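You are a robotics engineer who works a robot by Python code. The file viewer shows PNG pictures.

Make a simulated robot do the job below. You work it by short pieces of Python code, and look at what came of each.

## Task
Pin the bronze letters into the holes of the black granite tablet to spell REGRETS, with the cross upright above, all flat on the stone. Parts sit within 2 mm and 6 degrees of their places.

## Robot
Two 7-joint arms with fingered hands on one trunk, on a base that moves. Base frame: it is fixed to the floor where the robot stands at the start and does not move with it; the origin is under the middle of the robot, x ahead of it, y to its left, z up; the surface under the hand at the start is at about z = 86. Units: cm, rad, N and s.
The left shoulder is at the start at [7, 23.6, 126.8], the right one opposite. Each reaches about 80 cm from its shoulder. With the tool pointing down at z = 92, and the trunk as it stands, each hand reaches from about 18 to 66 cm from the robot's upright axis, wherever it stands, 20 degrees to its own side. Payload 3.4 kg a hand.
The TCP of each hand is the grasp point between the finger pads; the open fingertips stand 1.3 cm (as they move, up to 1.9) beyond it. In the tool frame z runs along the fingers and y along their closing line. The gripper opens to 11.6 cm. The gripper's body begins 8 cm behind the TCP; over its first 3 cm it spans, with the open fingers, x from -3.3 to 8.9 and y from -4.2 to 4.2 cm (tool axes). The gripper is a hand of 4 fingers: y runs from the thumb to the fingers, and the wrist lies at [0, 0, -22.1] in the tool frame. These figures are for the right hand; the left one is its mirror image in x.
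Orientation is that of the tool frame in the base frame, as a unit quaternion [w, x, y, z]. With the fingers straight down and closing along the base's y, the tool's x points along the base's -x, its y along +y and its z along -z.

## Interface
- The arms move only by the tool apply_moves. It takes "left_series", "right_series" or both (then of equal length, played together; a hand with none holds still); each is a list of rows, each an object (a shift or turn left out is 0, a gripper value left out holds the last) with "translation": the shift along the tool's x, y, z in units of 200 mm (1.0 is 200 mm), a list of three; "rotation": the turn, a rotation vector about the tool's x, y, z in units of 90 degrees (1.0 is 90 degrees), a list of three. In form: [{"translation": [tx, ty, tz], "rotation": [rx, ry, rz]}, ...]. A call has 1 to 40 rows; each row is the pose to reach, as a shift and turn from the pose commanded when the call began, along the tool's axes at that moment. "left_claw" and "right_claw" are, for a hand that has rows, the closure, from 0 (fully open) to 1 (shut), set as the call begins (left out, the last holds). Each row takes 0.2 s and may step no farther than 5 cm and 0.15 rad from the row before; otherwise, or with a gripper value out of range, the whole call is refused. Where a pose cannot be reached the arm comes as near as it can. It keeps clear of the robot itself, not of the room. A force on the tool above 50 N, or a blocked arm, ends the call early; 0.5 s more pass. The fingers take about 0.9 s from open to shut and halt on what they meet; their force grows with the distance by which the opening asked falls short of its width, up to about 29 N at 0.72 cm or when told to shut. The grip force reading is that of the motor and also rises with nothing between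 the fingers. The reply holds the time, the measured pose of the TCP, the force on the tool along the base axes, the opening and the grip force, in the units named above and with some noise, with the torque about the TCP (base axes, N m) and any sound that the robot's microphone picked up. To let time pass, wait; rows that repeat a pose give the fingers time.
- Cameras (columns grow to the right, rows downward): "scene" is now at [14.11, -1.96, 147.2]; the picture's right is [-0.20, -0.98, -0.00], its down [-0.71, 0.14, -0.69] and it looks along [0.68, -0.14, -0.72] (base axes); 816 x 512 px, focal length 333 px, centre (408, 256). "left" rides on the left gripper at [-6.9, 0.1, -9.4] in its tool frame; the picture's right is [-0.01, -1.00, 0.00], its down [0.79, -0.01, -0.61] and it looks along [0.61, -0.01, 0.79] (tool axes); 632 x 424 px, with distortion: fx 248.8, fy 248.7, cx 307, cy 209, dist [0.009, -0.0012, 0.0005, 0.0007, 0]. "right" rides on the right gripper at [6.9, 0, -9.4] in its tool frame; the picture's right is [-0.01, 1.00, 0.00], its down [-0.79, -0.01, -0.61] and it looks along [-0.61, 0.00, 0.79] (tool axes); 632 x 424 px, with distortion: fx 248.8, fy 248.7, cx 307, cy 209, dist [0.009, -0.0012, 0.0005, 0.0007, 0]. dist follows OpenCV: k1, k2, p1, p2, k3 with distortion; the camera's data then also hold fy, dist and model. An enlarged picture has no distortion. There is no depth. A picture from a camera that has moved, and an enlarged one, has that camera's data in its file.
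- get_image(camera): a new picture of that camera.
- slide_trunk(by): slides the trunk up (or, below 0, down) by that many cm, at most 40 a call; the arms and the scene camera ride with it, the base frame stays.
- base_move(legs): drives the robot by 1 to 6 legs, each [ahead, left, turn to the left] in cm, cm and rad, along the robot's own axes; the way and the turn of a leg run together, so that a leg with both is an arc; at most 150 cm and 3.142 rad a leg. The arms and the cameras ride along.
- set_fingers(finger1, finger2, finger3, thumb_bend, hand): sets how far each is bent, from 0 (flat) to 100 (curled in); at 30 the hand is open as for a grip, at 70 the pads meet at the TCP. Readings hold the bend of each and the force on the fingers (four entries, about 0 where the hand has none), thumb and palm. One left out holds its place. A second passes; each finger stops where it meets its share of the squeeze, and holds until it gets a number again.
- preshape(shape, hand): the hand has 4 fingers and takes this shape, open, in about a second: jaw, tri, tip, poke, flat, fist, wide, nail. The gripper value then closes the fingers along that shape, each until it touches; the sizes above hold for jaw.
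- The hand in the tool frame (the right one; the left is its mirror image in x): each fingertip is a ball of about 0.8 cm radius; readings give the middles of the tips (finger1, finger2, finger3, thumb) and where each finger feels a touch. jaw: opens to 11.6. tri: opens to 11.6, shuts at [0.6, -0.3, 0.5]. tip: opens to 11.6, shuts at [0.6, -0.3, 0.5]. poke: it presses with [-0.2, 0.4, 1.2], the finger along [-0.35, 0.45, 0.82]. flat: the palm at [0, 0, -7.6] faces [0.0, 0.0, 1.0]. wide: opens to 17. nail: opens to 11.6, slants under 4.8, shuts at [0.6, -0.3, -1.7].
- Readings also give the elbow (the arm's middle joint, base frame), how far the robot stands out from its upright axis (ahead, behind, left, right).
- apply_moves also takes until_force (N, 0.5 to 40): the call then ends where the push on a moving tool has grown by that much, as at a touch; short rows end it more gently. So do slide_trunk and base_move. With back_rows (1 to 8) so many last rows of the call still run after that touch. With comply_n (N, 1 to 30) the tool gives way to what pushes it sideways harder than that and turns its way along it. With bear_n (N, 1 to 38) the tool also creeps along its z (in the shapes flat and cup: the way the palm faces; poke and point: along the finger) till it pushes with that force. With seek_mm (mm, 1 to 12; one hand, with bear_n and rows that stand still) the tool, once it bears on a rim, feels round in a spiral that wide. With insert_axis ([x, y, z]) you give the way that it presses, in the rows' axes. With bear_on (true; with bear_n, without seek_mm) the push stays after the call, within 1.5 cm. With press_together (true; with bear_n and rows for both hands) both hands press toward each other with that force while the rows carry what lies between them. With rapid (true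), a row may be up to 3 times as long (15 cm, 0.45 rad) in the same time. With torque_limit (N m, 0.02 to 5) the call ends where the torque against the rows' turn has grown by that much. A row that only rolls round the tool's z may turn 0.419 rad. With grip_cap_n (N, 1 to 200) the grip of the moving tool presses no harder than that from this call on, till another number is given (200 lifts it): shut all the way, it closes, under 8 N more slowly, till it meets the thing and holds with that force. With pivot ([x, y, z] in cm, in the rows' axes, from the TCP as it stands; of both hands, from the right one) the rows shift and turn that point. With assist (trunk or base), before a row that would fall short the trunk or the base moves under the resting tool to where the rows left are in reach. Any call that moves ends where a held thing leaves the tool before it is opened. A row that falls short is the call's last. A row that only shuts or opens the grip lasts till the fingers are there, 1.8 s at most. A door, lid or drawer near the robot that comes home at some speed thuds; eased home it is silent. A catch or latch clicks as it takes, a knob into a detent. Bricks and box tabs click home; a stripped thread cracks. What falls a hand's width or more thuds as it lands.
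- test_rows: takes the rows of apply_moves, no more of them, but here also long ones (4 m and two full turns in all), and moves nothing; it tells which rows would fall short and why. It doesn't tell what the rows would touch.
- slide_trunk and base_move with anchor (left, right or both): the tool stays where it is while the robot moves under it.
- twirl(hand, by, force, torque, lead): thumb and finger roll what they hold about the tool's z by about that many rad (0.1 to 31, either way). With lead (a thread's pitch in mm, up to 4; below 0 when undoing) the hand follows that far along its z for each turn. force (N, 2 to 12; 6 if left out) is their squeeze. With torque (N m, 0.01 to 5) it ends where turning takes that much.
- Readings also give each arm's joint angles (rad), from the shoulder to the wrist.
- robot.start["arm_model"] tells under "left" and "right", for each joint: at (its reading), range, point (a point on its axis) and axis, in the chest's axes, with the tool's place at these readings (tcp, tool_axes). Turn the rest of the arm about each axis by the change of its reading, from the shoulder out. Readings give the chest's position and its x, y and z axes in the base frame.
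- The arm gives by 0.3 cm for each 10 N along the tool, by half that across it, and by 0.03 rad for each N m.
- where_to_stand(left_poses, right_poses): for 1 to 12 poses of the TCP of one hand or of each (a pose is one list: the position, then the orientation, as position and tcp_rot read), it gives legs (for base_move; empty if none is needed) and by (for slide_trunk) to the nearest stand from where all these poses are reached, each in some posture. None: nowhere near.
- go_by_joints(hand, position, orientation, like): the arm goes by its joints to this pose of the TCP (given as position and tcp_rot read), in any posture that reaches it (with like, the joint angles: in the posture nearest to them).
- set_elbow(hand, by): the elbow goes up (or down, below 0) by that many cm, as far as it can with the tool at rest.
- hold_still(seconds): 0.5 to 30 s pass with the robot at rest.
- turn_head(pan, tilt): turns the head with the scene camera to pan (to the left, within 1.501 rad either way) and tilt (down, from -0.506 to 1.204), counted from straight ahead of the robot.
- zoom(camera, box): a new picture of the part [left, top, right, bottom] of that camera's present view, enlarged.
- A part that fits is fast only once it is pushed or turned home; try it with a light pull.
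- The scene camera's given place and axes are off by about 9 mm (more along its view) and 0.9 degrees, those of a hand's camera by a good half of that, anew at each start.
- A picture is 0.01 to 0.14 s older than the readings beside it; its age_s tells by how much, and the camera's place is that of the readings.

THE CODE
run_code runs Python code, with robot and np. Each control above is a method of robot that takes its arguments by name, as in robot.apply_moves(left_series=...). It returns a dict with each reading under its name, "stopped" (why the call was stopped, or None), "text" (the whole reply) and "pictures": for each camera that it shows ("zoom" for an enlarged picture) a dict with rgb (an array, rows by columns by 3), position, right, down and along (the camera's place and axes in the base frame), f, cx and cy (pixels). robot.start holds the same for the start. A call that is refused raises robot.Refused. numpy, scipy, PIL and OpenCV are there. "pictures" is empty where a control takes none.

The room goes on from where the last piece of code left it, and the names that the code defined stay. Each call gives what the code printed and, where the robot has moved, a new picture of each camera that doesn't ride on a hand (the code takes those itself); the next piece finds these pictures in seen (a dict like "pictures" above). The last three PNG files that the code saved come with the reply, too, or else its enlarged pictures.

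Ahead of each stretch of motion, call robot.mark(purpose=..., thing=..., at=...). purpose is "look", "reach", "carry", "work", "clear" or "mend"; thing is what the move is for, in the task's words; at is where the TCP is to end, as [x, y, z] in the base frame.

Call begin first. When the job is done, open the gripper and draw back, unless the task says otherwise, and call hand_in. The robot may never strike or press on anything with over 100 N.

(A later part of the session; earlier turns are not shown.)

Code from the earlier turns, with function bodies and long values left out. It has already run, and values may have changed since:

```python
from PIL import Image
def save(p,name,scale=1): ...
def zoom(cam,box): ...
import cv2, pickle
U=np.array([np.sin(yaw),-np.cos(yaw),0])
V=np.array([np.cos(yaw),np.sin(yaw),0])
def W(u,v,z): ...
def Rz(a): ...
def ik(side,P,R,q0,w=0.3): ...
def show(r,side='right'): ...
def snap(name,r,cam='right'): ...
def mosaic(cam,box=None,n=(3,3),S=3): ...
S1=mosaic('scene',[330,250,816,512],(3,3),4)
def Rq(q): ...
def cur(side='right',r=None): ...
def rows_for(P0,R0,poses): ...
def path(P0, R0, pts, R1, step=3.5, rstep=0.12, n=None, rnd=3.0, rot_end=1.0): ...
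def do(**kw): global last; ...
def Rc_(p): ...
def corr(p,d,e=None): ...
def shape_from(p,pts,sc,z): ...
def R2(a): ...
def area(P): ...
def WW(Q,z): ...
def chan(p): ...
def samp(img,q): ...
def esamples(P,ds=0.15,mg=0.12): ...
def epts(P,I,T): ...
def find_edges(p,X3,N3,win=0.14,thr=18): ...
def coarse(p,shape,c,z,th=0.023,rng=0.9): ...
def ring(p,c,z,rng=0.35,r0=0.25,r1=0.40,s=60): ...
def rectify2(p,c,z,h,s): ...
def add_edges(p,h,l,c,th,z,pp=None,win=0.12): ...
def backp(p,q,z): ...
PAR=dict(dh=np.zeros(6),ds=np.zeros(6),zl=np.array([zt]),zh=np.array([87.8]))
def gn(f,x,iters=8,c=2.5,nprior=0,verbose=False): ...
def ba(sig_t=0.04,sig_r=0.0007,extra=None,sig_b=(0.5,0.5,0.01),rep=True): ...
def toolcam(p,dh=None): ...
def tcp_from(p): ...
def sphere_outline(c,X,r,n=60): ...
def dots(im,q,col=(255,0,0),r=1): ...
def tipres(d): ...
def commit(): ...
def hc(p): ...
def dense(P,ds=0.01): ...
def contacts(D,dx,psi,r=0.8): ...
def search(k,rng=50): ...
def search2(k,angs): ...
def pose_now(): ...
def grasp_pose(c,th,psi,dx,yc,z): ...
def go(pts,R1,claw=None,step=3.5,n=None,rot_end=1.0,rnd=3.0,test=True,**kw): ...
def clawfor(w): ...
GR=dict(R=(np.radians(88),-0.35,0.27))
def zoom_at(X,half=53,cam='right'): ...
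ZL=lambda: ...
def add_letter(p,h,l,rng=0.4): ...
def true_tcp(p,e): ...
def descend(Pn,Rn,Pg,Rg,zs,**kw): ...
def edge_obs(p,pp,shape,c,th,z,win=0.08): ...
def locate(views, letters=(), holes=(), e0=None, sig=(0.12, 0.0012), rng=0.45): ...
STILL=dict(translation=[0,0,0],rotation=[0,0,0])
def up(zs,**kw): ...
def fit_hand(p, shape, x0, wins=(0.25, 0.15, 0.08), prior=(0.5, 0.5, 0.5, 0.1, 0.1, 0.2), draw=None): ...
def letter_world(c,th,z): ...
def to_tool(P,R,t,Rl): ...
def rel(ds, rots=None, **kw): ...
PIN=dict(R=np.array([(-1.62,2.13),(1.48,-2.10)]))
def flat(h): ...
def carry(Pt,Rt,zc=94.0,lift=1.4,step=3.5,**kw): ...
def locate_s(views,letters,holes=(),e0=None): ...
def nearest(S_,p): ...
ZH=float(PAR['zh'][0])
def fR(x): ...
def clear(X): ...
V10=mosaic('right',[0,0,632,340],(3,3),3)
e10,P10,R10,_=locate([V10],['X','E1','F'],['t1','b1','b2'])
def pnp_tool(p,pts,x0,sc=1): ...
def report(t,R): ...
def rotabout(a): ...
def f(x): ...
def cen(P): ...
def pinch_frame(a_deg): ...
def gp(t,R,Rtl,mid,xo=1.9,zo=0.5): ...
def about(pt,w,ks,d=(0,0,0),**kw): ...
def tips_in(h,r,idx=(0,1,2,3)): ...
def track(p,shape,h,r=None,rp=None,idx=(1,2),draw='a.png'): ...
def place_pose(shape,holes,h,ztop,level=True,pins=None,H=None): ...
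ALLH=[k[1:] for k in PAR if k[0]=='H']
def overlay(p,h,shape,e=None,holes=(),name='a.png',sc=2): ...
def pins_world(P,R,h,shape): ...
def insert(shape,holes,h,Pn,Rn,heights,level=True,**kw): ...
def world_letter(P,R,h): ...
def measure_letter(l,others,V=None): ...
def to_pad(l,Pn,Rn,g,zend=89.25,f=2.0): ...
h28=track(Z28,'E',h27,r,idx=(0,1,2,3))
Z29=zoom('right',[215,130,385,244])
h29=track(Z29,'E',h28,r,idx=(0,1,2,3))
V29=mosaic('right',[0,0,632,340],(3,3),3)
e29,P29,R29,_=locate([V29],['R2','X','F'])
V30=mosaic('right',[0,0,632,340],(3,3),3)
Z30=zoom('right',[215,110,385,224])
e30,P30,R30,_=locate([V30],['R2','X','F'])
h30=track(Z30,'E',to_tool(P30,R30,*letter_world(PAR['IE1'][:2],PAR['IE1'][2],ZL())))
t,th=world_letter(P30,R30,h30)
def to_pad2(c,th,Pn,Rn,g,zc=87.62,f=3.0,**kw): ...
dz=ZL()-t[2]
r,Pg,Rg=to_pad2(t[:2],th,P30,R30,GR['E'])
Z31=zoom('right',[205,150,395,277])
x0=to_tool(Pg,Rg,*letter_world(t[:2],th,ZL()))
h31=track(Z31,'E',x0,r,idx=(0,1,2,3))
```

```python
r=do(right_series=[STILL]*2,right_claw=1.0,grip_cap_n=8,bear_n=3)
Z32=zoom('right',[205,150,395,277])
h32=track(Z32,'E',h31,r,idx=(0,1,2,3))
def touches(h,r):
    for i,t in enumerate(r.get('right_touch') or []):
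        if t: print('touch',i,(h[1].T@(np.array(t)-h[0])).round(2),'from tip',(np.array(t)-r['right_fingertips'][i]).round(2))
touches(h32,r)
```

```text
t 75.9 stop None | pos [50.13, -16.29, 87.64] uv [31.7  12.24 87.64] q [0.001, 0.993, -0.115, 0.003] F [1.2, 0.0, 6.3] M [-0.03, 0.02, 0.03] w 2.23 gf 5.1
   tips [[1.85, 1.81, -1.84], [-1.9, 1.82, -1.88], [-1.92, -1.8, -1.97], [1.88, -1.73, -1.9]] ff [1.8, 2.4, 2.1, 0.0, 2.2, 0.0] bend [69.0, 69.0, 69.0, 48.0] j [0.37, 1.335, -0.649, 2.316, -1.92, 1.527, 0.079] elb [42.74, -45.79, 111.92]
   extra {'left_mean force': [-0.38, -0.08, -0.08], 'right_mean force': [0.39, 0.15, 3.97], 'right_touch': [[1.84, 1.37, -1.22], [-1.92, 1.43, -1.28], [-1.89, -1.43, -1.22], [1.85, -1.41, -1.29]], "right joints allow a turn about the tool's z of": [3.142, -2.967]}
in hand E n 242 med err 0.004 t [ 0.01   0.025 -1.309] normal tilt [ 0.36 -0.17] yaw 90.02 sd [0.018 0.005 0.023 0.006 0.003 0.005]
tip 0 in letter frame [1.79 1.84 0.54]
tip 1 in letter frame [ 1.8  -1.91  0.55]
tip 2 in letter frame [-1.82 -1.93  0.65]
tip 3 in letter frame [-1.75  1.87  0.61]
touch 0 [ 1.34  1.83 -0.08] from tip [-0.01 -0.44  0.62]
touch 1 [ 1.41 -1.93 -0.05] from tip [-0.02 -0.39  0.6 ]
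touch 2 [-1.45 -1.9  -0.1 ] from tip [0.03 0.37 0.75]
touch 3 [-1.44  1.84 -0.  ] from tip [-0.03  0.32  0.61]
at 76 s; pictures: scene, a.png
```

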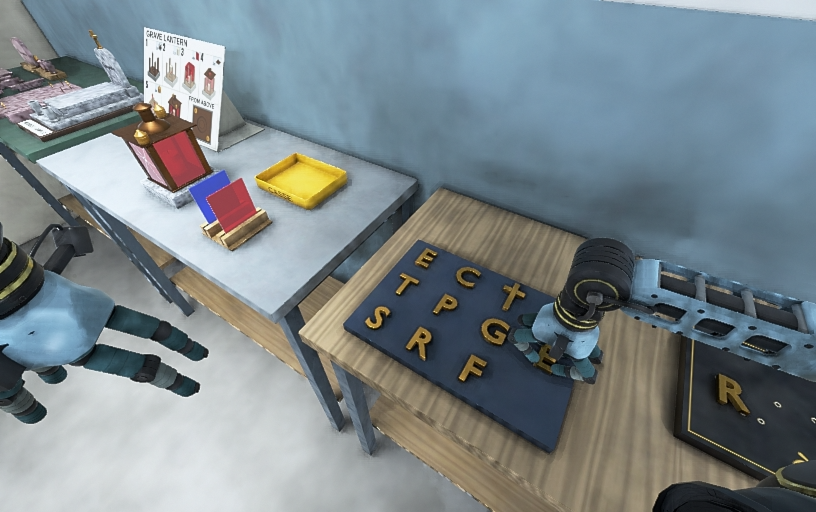

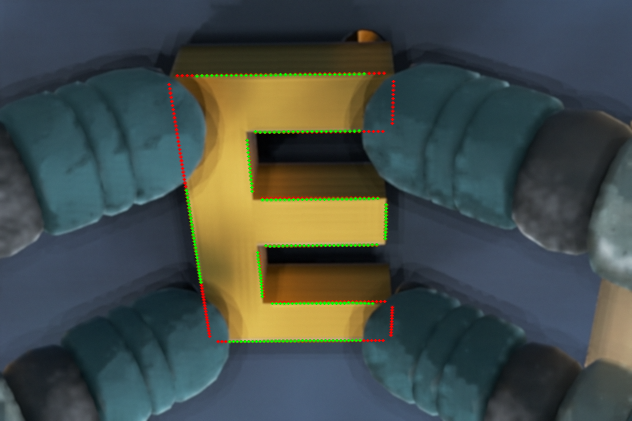

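```python
r=do(right_series=[STILL]*6,bear_n=14)
Z33=zoom('right',[205,150,395,277])
h33=track(Z33,'E',(h32[0]+[0,0,-0.5],h32[1]),r,idx=(0,1,2,3));touches(h33,r)
```

```text
t 77.5 stop None | pos [50.13, -16.28, 87.66] uv [31.69 12.24 87.66] q [0.0, 0.993, -0.116, 0.003] F [-0.3, 0.4, 15.4] M [0.01, 0.01, -0.01] w 2.12 gf 8.0
   tips [[1.93, 1.57, -1.82], [-1.89, 1.62, -2.04], [-1.91, -1.73, -2.02], [1.88, -1.73, -1.9]] ff [7.2, 7.6, 7.3, 0.0, 7.2, 0.1] bend [70.0, 70.0, 70.0, 48.0] j [0.37, 1.335, -0.649, 2.313, -1.92, 1.527, 0.077] elb [42.74, -45.79, 111.92]
   extra {'left_mean force': [0.08, 0.07, 0.05], 'right_mean force': [-0.88, 0.02, 12.83], 'right_touch': [[1.89, 1.42, -1.13], [-1.87, 1.37, -1.22], [-1.79, -1.42, -1.22], [1.67, -1.41, -1.19]], "right joints allow a turn about the tool's z of": [3.142, -2.967]}
in hand E n 234 med err 0.004 t [ 0.014  0.028 -1.291] normal tilt [ 0.41 -0.3 ] yaw 90.02 sd [0.018 0.005 0.023 0.006 0.003 0.005]
tip 0 in letter frame [1.54 1.91 0.53]
tip 1 in letter frame [ 1.6  -1.91  0.73]
tip 2 in letter frame [-1.75 -1.93  0.72]
tip 3 in letter frame [-1.76  1.86  0.63]
touch 0 [ 1.39  1.88 -0.15] from tip [-0.04 -0.15  0.69]
touch 1 [ 1.34 -1.88 -0.09] from tip [ 0.02 -0.25  0.82]
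touch 2 [-1.45 -1.8  -0.08] from tip [0.12 0.31 0.8 ]
touch 3 [-1.44  1.66 -0.08] from tip [-0.21  0.32  0.71]
at 78 s; pictures: scene, a.png
```

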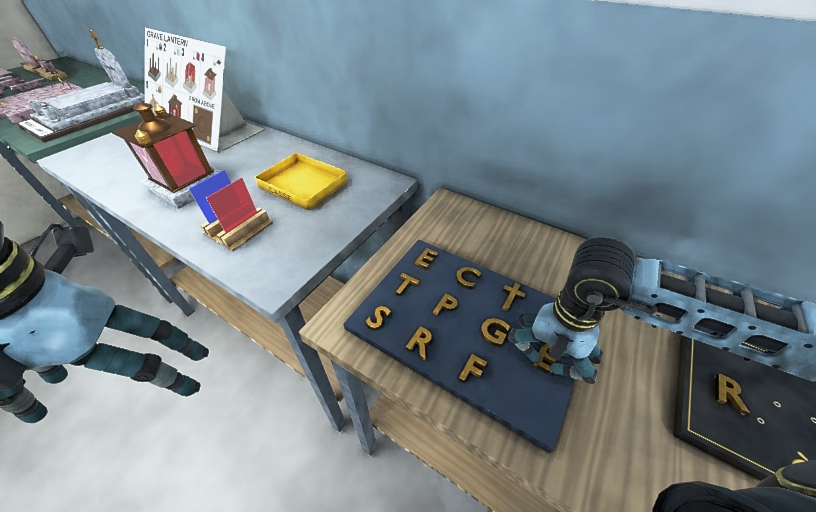

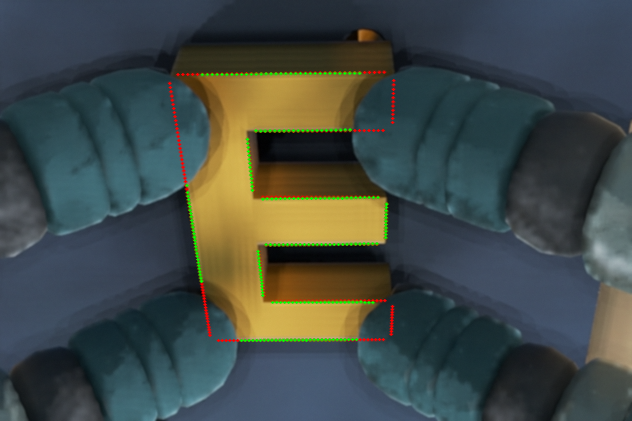

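```python
r=do(right_series=[STILL]*3,right_claw=1.0,grip_cap_n=22)
Z34=zoom('right',[205,150,395,277])
h34=fit_hand(Z34,'E',h33,wins=(0.15,0.08),draw='b.png');tips_in(h34,r);touches(h34,r)
robot.mark(purpose='carry',thing='bronze letter E',at=[float(x) for x in W(62.1,21.9,88)])
r=rel([[0,0,0.3],[0,0,0.7],[0,0,1.05],[0,0,1.2]])
Z35=zoom('right',[205,150,395,277])
h35=track(Z35,'E',h34,r,idx=(0,1,2,3));touches(h35,r)
P,R=pose_now();world_letter(P,R,h35)
save(zoom_at(W(31.7,12.3,89),68,'scene'),'c.png',1.5)
```

```text
t 78.4 stop None | pos [50.13, -16.28, 87.66] uv [31.69 12.24 87.66] q [0.0, 0.993, -0.116, 0.003] F [0.0, 0.4, 14.9] M [-0.01, 0.03, -0.03] w 2.14 gf 22.2
   tips [[1.93, 1.57, -1.82], [-1.89, 1.62, -2.04], [-1.91, -1.73, -2.02], [1.88, -1.73, -1.9]] ff [17.4, 18.9, 18.2, 0.1, 18.4, 0.1] bend [70.0, 70.0, 70.0, 48.0] j [0.37, 1.335, -0.649, 2.313, -1.918, 1.525, 0.077] elb [42.74, -45.79, 111.92]
   extra {'left_mean force': [-0.04, -0.14, 0.22], 'right_mean force': [-0.08, -0.16, 14.76], 'right_touch': [[1.77, 1.41, -1.05], [-1.95, 1.41, -1.24], [-1.76, -1.35, -1.27], [1.64, -1.39, -1.14]], "right joints allow a turn about the tool's z of": [3.142, -2.967]}
in hand E n 231 med err 0.004 t [ 0.009  0.028 -1.29 ] normal tilt [ 0.35 -0.3 ] yaw 89.97 sd [0.018 0.005 0.024 0.007 0.003 0.005]
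tip 0 in letter frame [1.55 1.92 0.53]
tip 1 in letter frame [ 1.59 -1.9   0.73]
tip 2 in letter frame [-1.76 -1.92  0.73]
tip 3 in letter frame [-1.75  1.87  0.63]
touch 0 [ 1.38  1.76 -0.24] from tip [-0.16 -0.16  0.77]
touch 1 [ 1.38 -1.96 -0.07] from tip [-0.06 -0.21  0.8 ]
touch 2 [-1.38 -1.77 -0.02] from tip [0.15 0.38 0.75]
touch 3 [-1.42  1.63 -0.13] from tip [-0.24  0.34  0.76]
t 79.6 stop None | pos [50.31, -16.26, 88.15] uv [31.63 12.41 88.15] q [0.0, 0.993, -0.116, 0.002] F [0.1, -0.4, -0.5] M [-0.03, 0.01, -0.01] w 1.99 gf 22.4
   tips [[1.88, 1.67, -1.77], [-1.96, 1.62, -1.82], [-1.9, -1.7, -1.97], [1.88, -1.73, -1.9]] ff [17.9, 17.5, 18.0, 0.0, 17.4, 0.1] bend [70.0, 70.0, 70.0, 48.0] j [0.38, 1.342, -0.639, 2.321, -1.899, 1.539, 0.08] elb [42.76, -45.88, 112.29]
   extra {'right_touch': [[1.87, 1.41, -1.05], [-1.87, 1.4, -0.96], [-1.89, -1.37, -1.12], [1.87, -1.41, -1.18]], "right joints allow a turn about the tool's z of": [2.967, -2.967]}
in hand E n 225 med err 0.004 t [ 0.003  0.036 -1.2  ] normal tilt [-0.05  0.88] yaw 89.90 sd [0.018 0.005 0.024 0.007 0.003 0.005]
tip 0 in letter frame [1.63 1.87 0.59]
tip 1 in letter frame [ 1.57 -1.96  0.65]
tip 2 in letter frame [-1.75 -1.9   0.74]
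tip 3 in letter frame [-1.77  1.88  0.67]
touch 0 [ 1.38  1.86 -0.13] from tip [-0.01 -0.26  0.72]
touch 1 [ 1.36 -1.88 -0.22] from tip [ 0.09 -0.22  0.86]
touch 2 [-1.41 -1.89 -0.1 ] from tip [0.01 0.33 0.85]
touch 3 [-1.44  1.87 -0.04] from tip [-0.01  0.32  0.72]
letter at [31.918 12.248 89.557] yaw -0.84 tilt [ 0.66 -0.26]
at 80 s; pictures: scene, b.png, a.png, c.png
```

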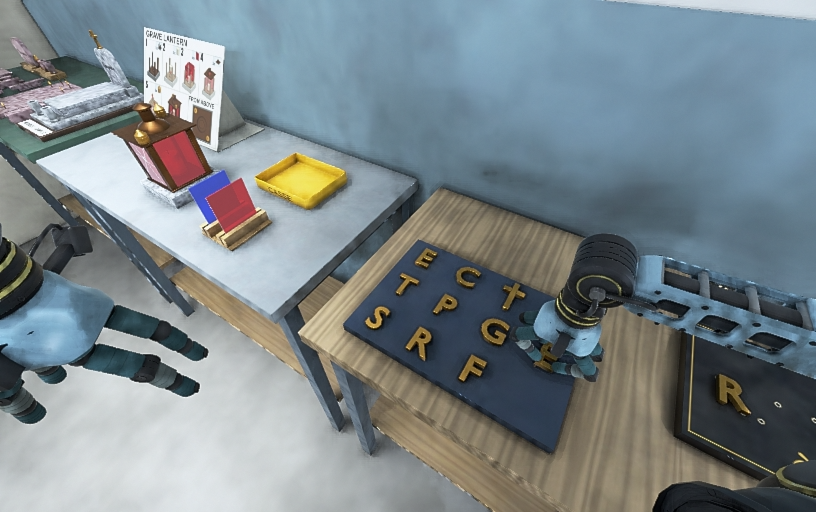

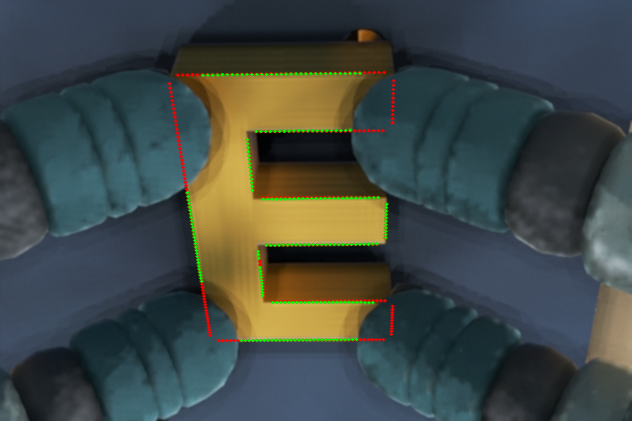

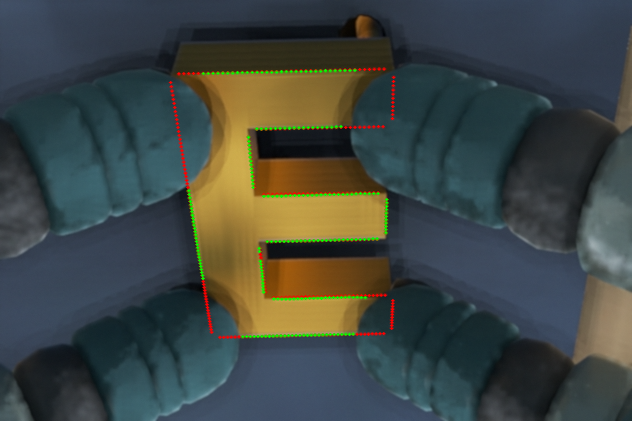

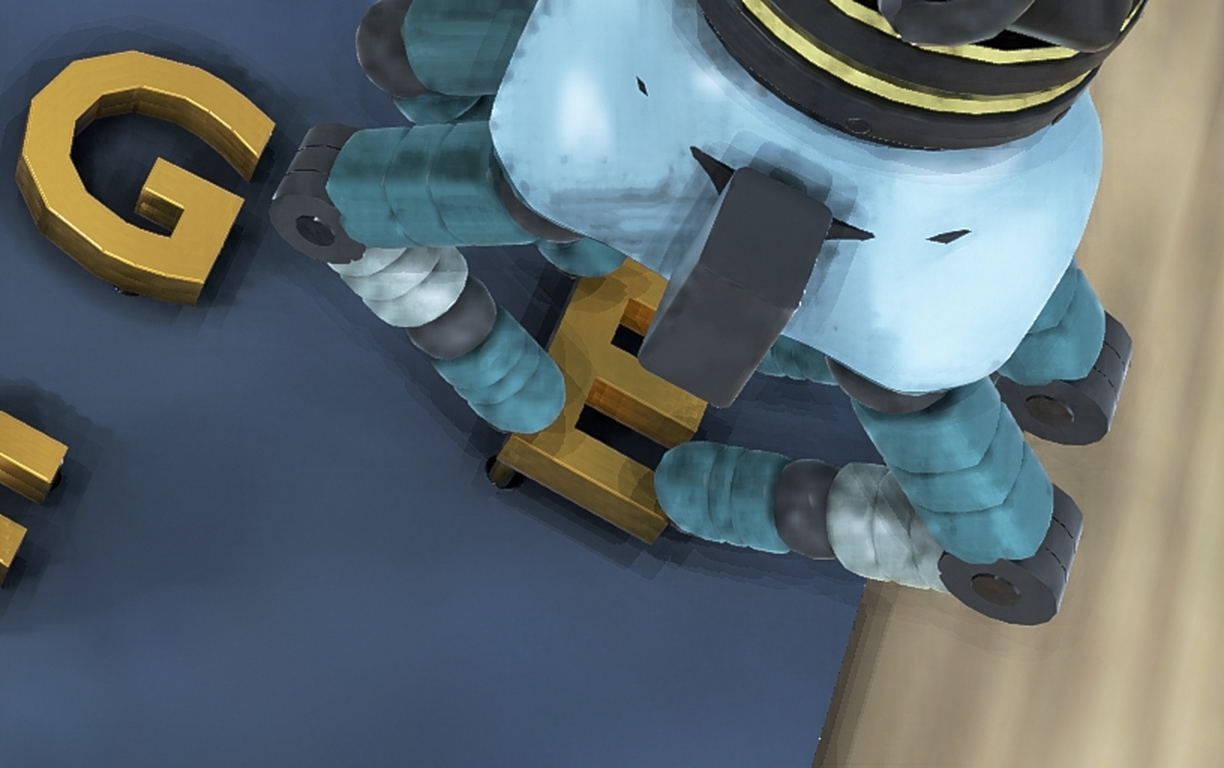

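```python
r=rel([[0,0,0.2],[0,0,0.45],[0,0,0.65],[0,0,0.8],[0,0,0.85]])
Z36=zoom('right',[205,150,395,277])
h36=fit_hand(Z36,'E',h35,wins=(0.15,0.08));tips_in(h36,r);touches(h36,r)
Z36b=zoom('right',[255,135,361,206])
PIN['E']=np.array([(1.1,2.11),(-1.19,-2.11)]);print(R2(-0.0157)@(PAR['Ht2']-PAR['Hb2']))
overlay(Z36b,h36,'E')
save(zoom_at(W(31.7,12.3,89),68,'scene'),'c.png',1.5)
```

```text
t 81.0 stop None | pos [50.19, -16.41, 89.12] uv [31.8  12.33 89.12] q [0.0, 0.993, -0.116, 0.002] F [1.0, 0.4, -0.1] M [0.03, -0.03, 0.02] w 1.99 gf 21.6
   tips [[1.88, 1.67, -1.77], [-1.96, 1.62, -1.82], [-1.9, -1.7, -1.97], [1.88, -1.73, -1.9]] ff [18.0, 17.7, 17.8, 0.0, 17.3, 0.1] bend [70.0, 70.0, 70.0, 48.0] j [0.394, 1.349, -0.625, 2.334, -1.874, 1.557, 0.084] elb [42.71, -45.78, 112.34]
   extra {'right_touch': [[1.86, 1.37, -1.01], [-1.88, 1.4, -1.04], [-1.89, -1.44, -1.14], [1.86, -1.39, -1.13]], "right joints allow a turn about the tool's z of": [3.142, -2.967]}
in hand E n 227 med err 0.005 t [-0.005  0.036 -1.183] normal tilt [-0.    0.81] yaw 89.89 sd [0.019 0.005 0.024 0.007 0.003 0.005]
tip 0 in letter frame [1.63 1.88 0.61]
tip 1 in letter frame [ 1.57 -1.96  0.66]
tip 2 in letter frame [-1.75 -1.89  0.76]
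tip 3 in letter frame [-1.77  1.89  0.69]
touch 0 [ 1.34  1.86 -0.15] from tip [-0.02 -0.3   0.76]
touch 1 [ 1.36 -1.88 -0.12] from tip [ 0.08 -0.22  0.78]
touch 2 [-1.48 -1.88 -0.06] from tip [0.01 0.26 0.83]
touch 3 [-1.42  1.87 -0.07] from tip [-0.02  0.34  0.77]
[2.305 4.228]
at 81 s; pictures: scene, a.png, c.png
```

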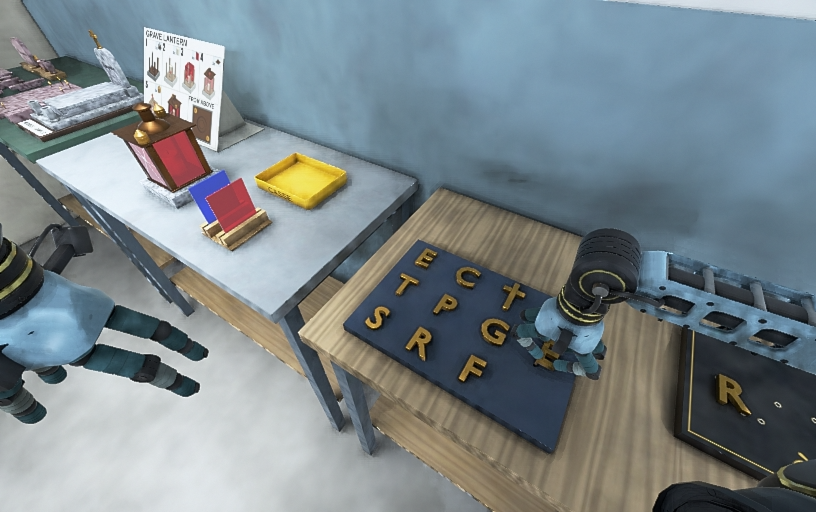

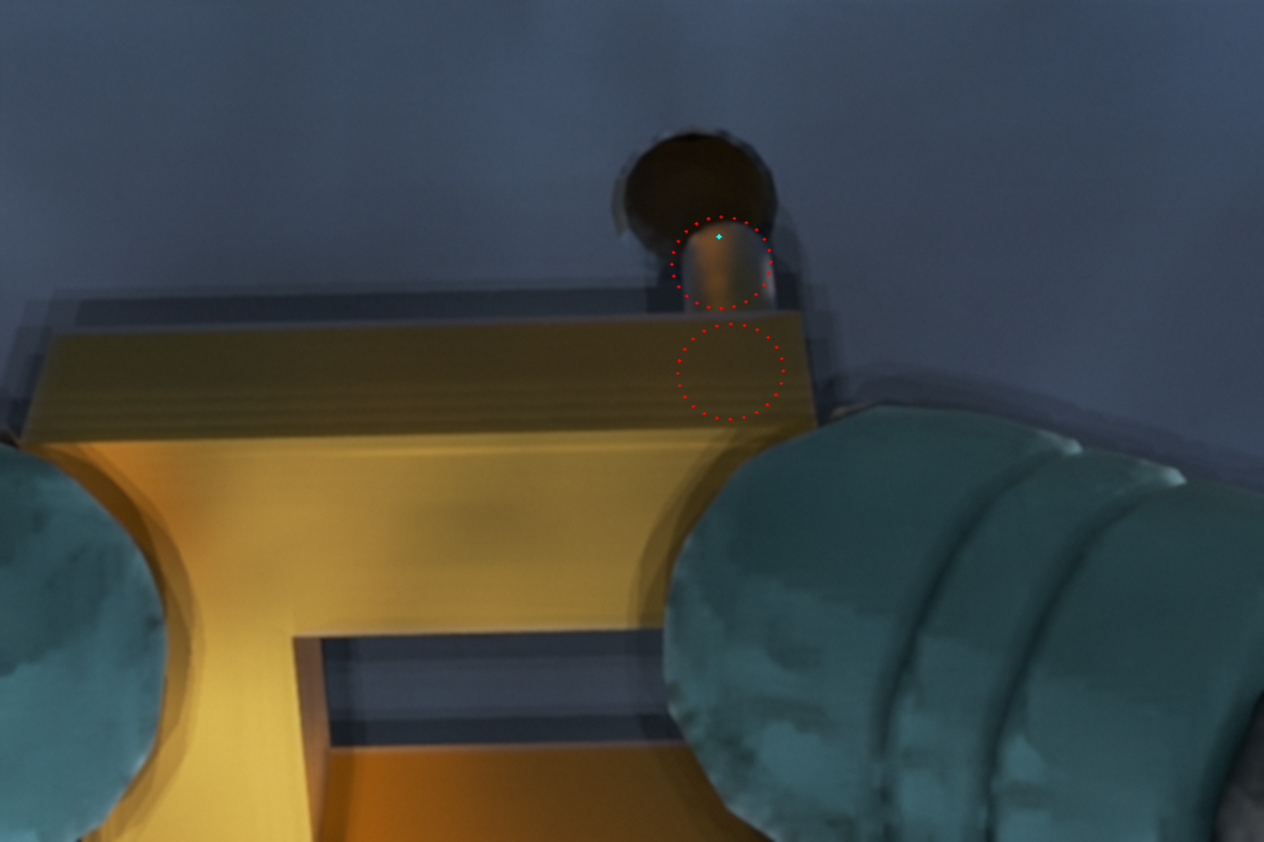

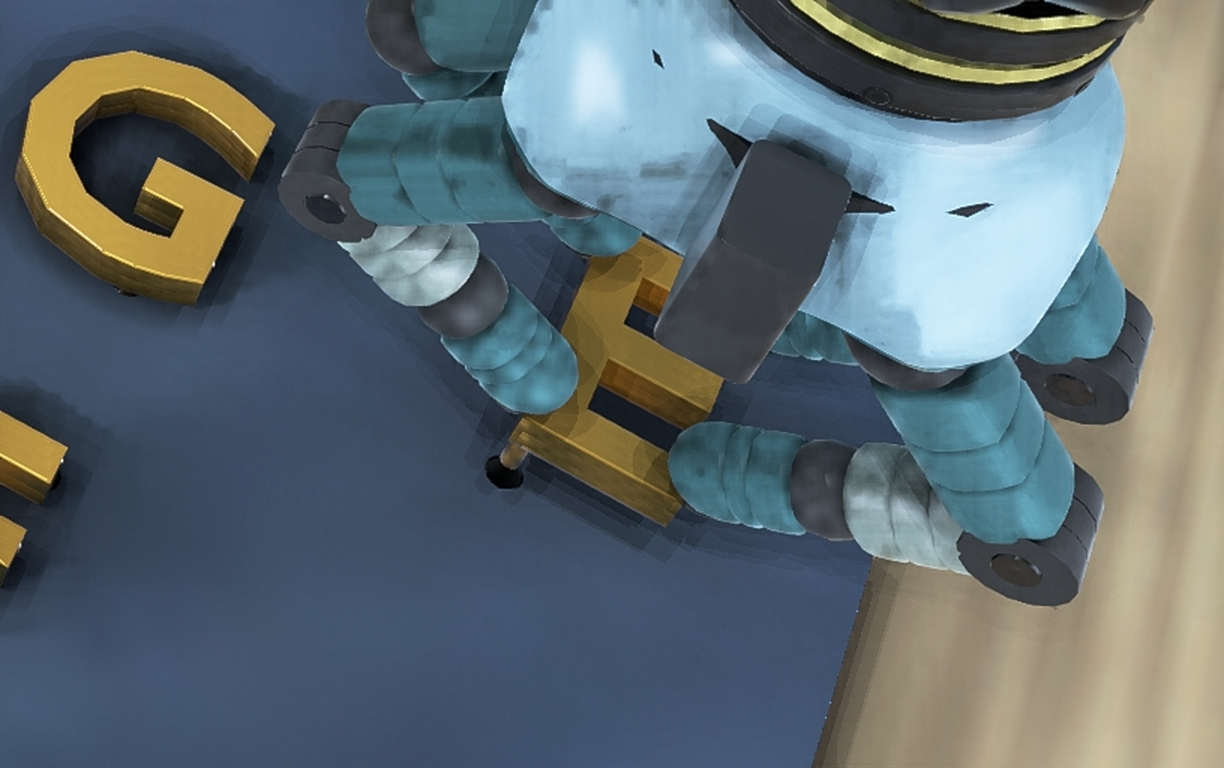

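```python
PIN['E']=np.array([(1.125,2.11),(-1.18,-2.115)])
def carry2(shape,holes,h,hover=0.8,clearz=1.2,step=3.6,first=()):
    Pt,Rt,c,th=place_pose(shape,holes,h,ZH+2.1+hover)
    zc=ZL()+clearz+2.1+h[0][2]
    P0,R0=pose_now();pre=[(P0+[0,0,z],R0) for z in first];A=pre[-1][0] if pre else P0
    ps=pre+path(A,R0,[np.r_[A[:2],zc],np.r_[Pt[:2],zc],Pt],Rt,step=step,rnd=1.4)
    ps=ps[:-1]+[((ps[-2][0]*0.25+ps[-1][0]*0.75),Rt),ps[-1]]
    rows=rows_for(P0,R0,ps);t=robot.test_rows(right_series=rows)['text'];assert t.startswith('every'),t
    robot.mark(purpose='carry',thing=NAME[shape],at=[float(x) for x in Pt-[0,0,hover+1.1]])
    return do(right_series=rows)
NAME=dict(R='bronze letter R',E='bronze letter E',G='bronze letter G',T='bronze letter T',S='bronze letter S',X='bronze cross')
BOXN=[205,150,395,277]
def check(shape,holes,h,r,box=BOXN,letters=()):
    Vw=mosaic('right',[0,0,632,340],(3,3),3);Z=zoom('right',box)
    hh=fit_hand(Z,shape,h,wins=(0.2,0.12,0.08),draw='a.png')
    e,P,R,HO=locate([Vw],letters,ALLH)
    pw=pins_world(P,R,hh,shape);print('pins - holes',(pw-np.array([np.r_[PAR['H'+k],ZH] for k in holes])).round(2).tolist())
    save(Vw,'b.png',0.7)
    return hh,P,R,e,Vw
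r=carry2('E',['t2','b2'],h36)
h37,P37,R37,e37,V37=check('E',['t2','b2'],h36,r)
```

```text
t 84.7 stop None | pos [53.13, -47.83, 90.02] uv [61.85 21.96 90.02] q [0.007, 0.995, -0.101, -0.002] F [-1.1, -0.1, -0.6] M [-0.01, 0.01, 0.01] w 1.9 gf 21.9
   tips [[1.97, 1.58, -1.91], [-1.95, 1.6, -1.92], [-1.86, -1.69, -1.82], [1.92, -1.74, -1.77]] ff [15.4, 16.4, 15.7, 0.1, 15.7, 0.0] bend [70.0, 70.0, 70.0, 48.0] j [0.586, 2.26, -1.344, 1.995, -1.197, 0.836, -1.157] elb [29.99, -49.86, 131.57]
   extra {'right_touch': [[2.01, 1.4, -1.0], [-1.94, 1.4, -0.9], [-2.06, -1.46, -0.95], [1.81, -1.41, -1.01]], "right joints allow a turn about the tool's z of": [5.236, -1.92]}
in hand E n 235 med err 0.004 t [-0.006  0.003 -1.069] normal tilt [ 0.17 -0.87] yaw 90.17 sd [0.019 0.005 0.025 0.007 0.003 0.005]
locate [] ['t2', 't3', 't4', 'c2'] e [-0.025  0.208  0.048  0.     0.    -0.   ] rms 0.19 tcp [61.888 21.747 90.02 ] sd [0.02  0.02  0.027]
pins - holes [[-0.15, -0.14, 0.8], [-0.16, -0.13, 0.78]]
at 85 s; pictures: scene, a.png, b.png
```

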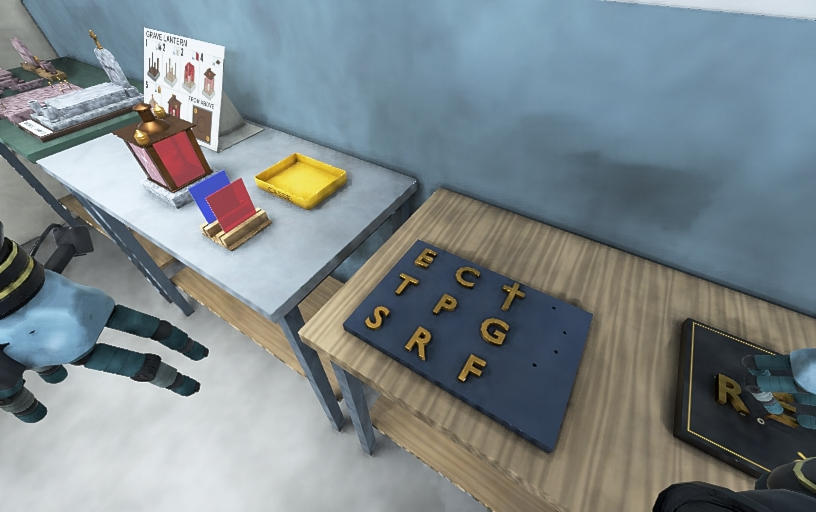

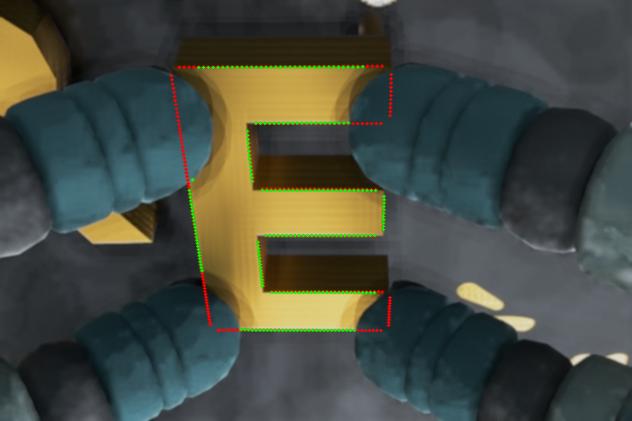

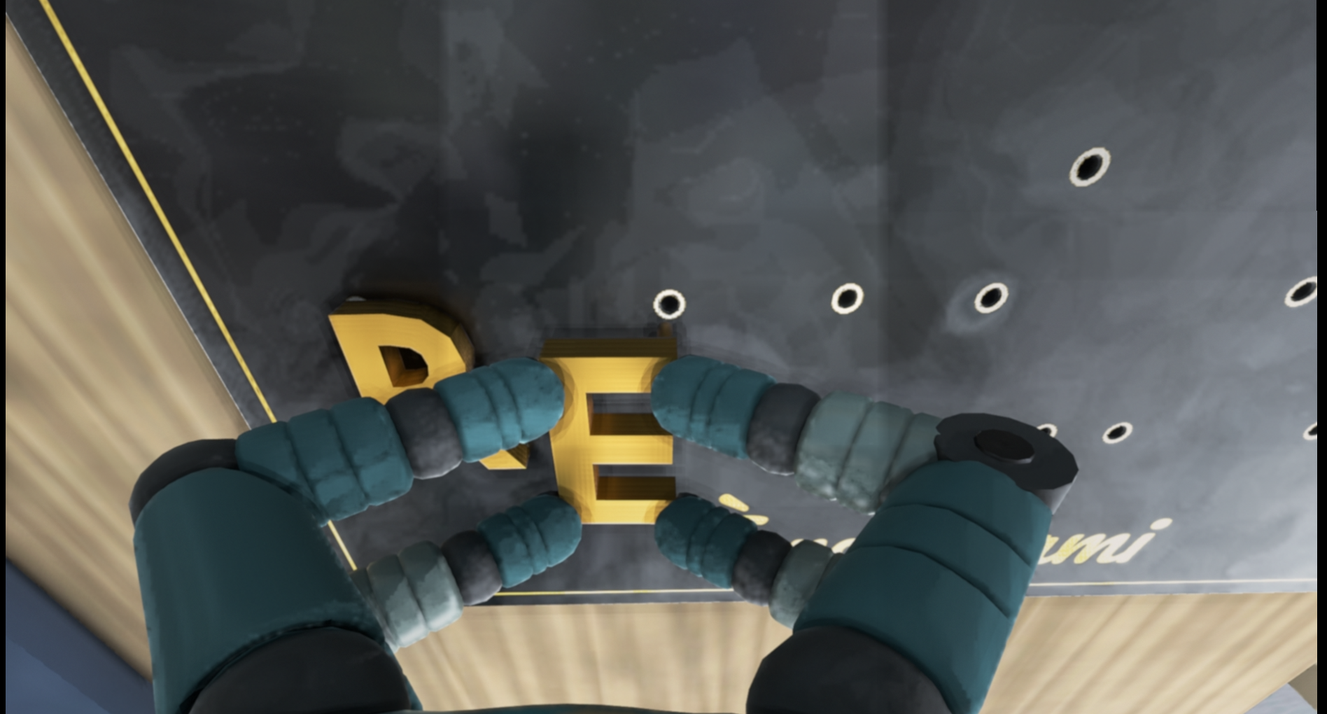

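```python
HS=[0.6,0.38,0.2,0.05,-0.1,-0.27,-0.47,-0.7,-0.9,-1.0]
r=insert('E',['t2','b2'],h37,P37,R37,HS,until_force=6)
h38,P38,R38,e38,V38=check('E',['t2','b2'],h37,r)
```

```text
t 87.1 stop None | pos [53.01, -48.21, 88.16] uv [62.25 21.93 88.16] q [-0.009, 0.995, -0.1, 0.005] F [-0.3, -2.3, 0.2] M [0.01, 0.04, 0.06] w 1.9 gf 22.4
   tips [[1.88, 1.59, -1.82], [-1.95, 1.6, -1.92], [-1.86, -1.69, -1.82], [1.92, -1.74, -1.77]] ff [15.3, 18.9, 15.6, 0.0, 15.5, 0.0] bend [70.0, 70.0, 70.0, 48.0] j [0.597, 2.227, -1.4, 1.972, -1.196, 0.775, -1.183] elb [30.24, -50.3, 130.99]
   extra {'right_touch': [[2.07, 1.36, -1.0], [-1.97, 1.43, -1.0], [-1.94, -1.37, -0.86], [1.82, -1.42, -0.93]], "right joints allow a turn about the tool's z of": [5.585, -1.745]}
in hand E n 237 med err 0.004 t [ 0.007  0.01  -1.09 ] normal tilt [ 0.17 -1.15] yaw 90.21 sd [0.019 0.005 0.025 0.007 0.003 0.005]
locate [] ['t3', 't4', 'c2'] e [-0.097  0.248  0.086  0.     0.    -0.   ] rms 0.31 tcp [62.049 21.795 88.254] sd [0.025 0.026 0.038]
pins - holes [[-0.0, -0.06, -0.94], [-0.01, -0.05, -0.97]]
at 87 s; pictures: scene, a.png, b.png
```

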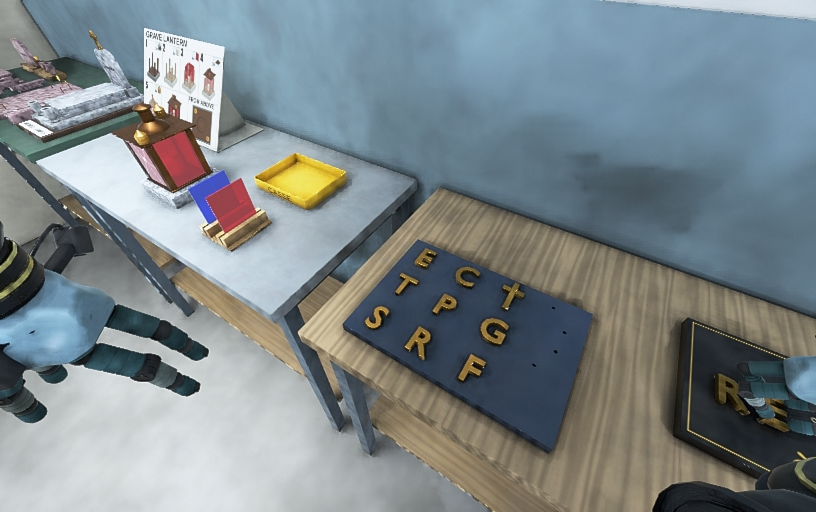

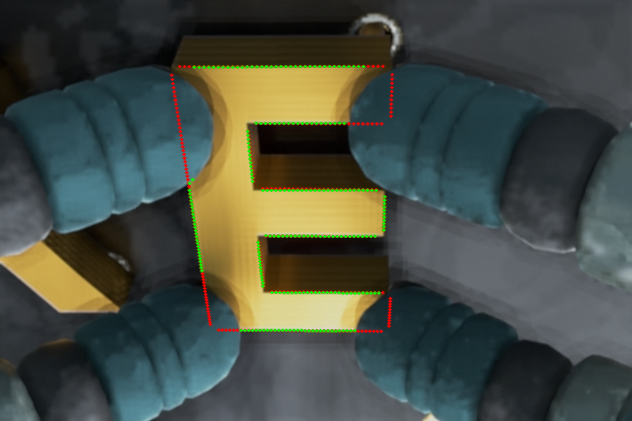

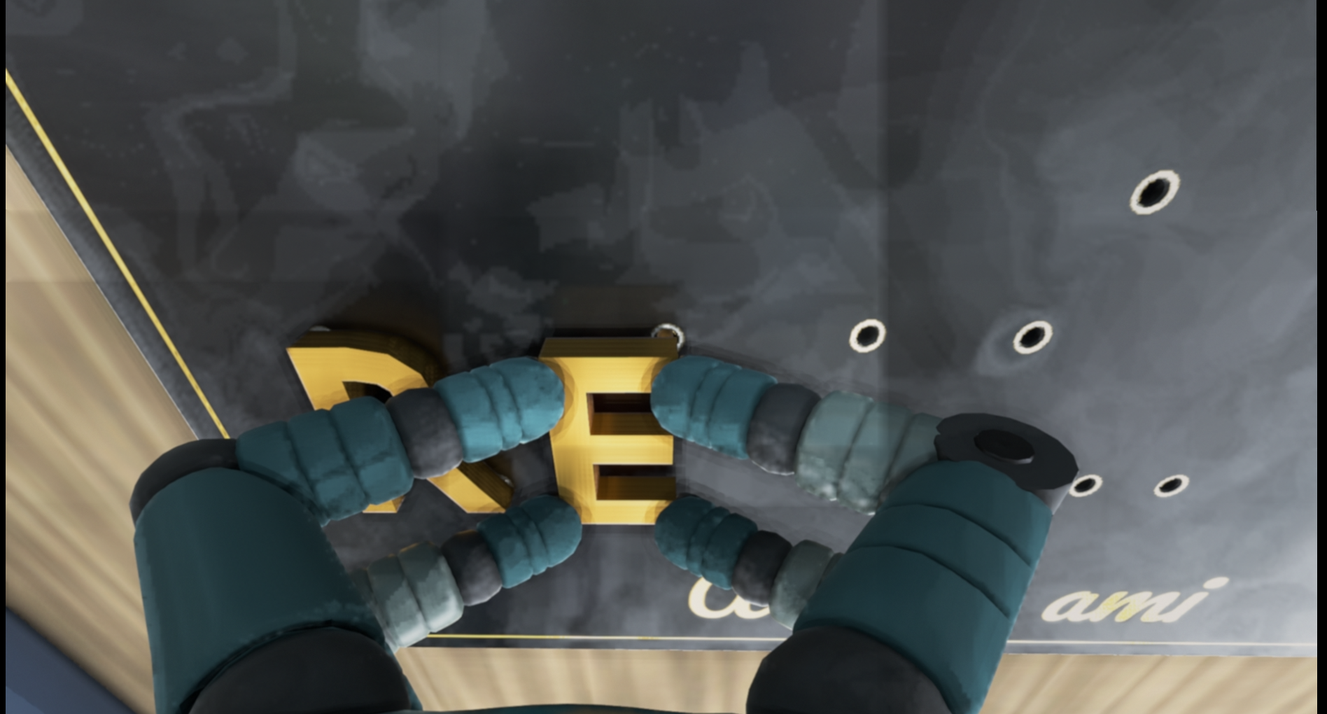

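```python
def press(shape,holes,h,dv=(0,0),f=8):
    robot.mark(purpose='work',thing=NAME[shape],at=[float(x) for x in pose_now()[0]-[0,0,0.3]])
    d=dv[0]*U+dv[1]*V
    r=rel([d+[0,0,-z] for z in(0.12,0.25,0.38,0.5,0.62,0.74)],until_force=f)
    return r,check(shape,holes,h,r)
r,(h39,P39,R39,e39,V39)=press('E',['t2','b2'],h38,dv=(0.03,0.03))
world_letter(P39,R39,h39);print([l for l in r['text'].split('\n') if 'sound' in l or 'click' in l])
```

```text
t 89.0 stop stopped in row 6 (right hand): the force on the tool changed by as much as was asked; the commanded pose now lies on the row's line, as far along as the tool got | pos [53.16, -48.14, 87.77] uv [62.15 22.06 87.77] q [-0.008, 0.995, -0.1, 0.004] F [-1.5, -3.1, 2.3] M [-0.01, 0.0, 0.05] w 1.91 gf 21.8
   tips [[1.88, 1.59, -1.82], [-1.86, 1.75, -1.91], [-1.86, -1.69, -1.82], [1.92, -1.74, -1.77]] ff [16.1, 19.8, 16.9, 0.0, 15.2, 0.0] bend [70.0, 70.0, 70.0, 48.0] j [0.592, 2.215, -1.401, 1.965, -1.201, 0.768, -1.18] elb [30.51, -49.92, 130.77]
   extra {'right_touch': [[1.99, 1.35, -1.05], [-2.05, 1.46, -1.09], [-1.95, -1.44, -1.01], [1.78, -1.32, -0.96]], "right joints allow a turn about the tool's z of": [5.585, -1.745], 'stopped in row 6 (right hand)': "the force on the tool changed by as much as was asked; the commanded pose now lies on the row's line, as far along as the tool got"}
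in hand E n 237 med err 0.003 t [ 0.011  0.016 -1.111] normal tilt [ 0.73 -1.02] yaw 90.23 sd [0.018 0.005 0.024 0.007 0.003 0.005]
locate [] ['t3', 't4', 'c2'] e [-0.14   0.176  0.023  0.     0.    -0.   ] rms 0.24 tcp [62.028 21.876 87.908] sd [0.025 0.026 0.037]
pins - holes [[-0.02, 0.0, -1.29], [-0.03, 0.01, -1.27]]
letter at [62.061 21.879 89.019] yaw 0.69 tilt [-0.16  0.26]
[]
at 89 s; pictures: scene, a.png, b.png
```

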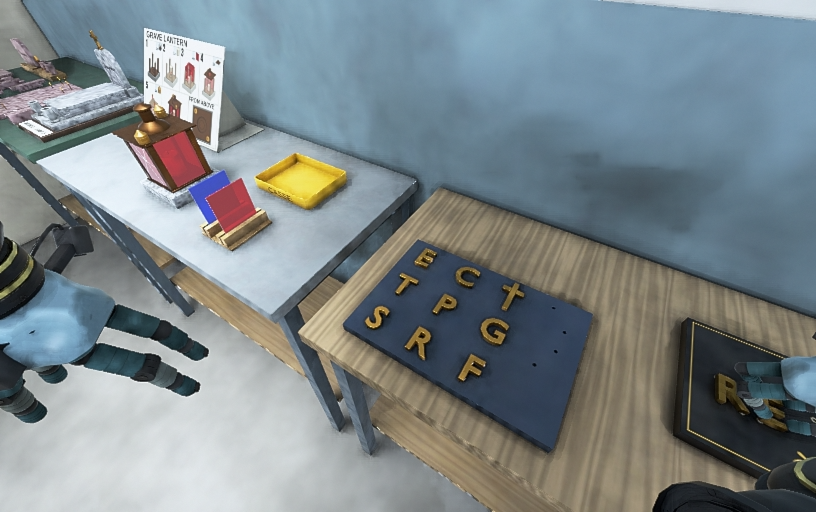

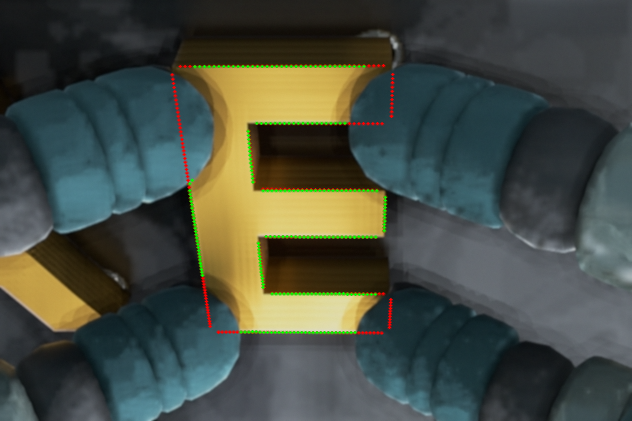

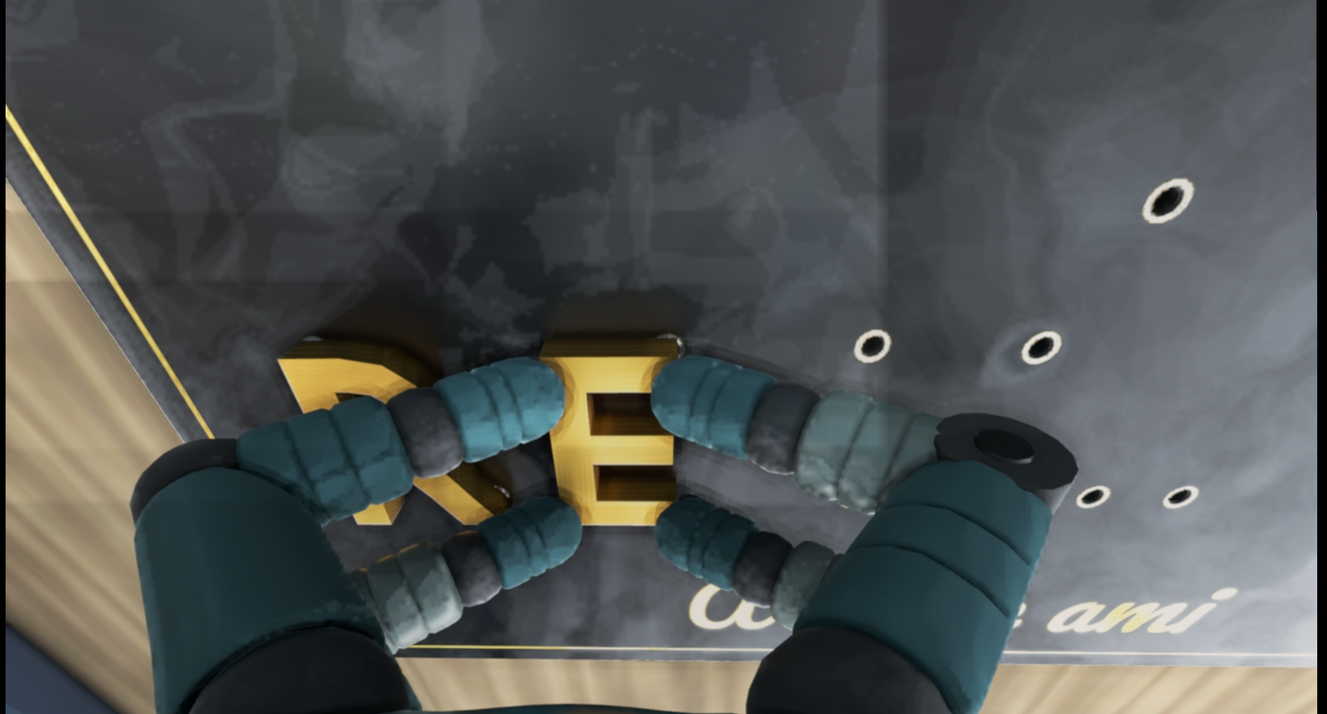

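```python
cV10=corr(V10,PAR['dh'],e10)
SG=zoom_at(W(22.4,12.1,89),68,'scene');SS=zoom_at(W(3.9,3,89),68,'scene');SW=mosaic('scene',[330,230,816,512],(3,3),4)
eS3=locate_s([SW],['X','R2','F','T','E2'],['b2'])
cSG=corr(SG,PAR['ds'],eS3);cSS=corr(SS,PAR['ds'],eS3)
def grid(im,h,s):
    im=im.copy();N=int(h*s)
    for k in range(-3,4):
        x=int(N+k*s);cv2.line(im,(x,0),(x,12),(255,255,255),1);cv2.line(im,(0,x),(12,x),(255,255,255),1)
    return im
a=grid(rectify2(cV10,(22.4,12.1),ZL(),3.2,100),3.2,100);b=grid(rectify2(cSG,(22.4,12.1),ZL(),3.2,100),3.2,100)
Image.fromarray(np.hstack([a,b])).save('a.png')
a=grid(rectify2(cSS,(3.9,3.0),ZL(),3.2,100),3.2,100);b=grid(rectify2(corr(S1,PAR['ds'],PAR['esS1']),(3.9,3.0),ZL(),3.2,100),3.2,100)
Image.fromarray(np.hstack([a,b])).save('b.png')
```

```text
locate [('X', 196), ('R2', 157), ('F', 166), ('T', 159), ('E2', 204)] [] e [-0.004  0.025  0.098 -0.001  0.001 -0.   ] rms 0.21 tcp [ 21.956 -13.625 131.039] sd [0.023 0.028 0.031]
at 89 s; pictures: a.png, b.png
```

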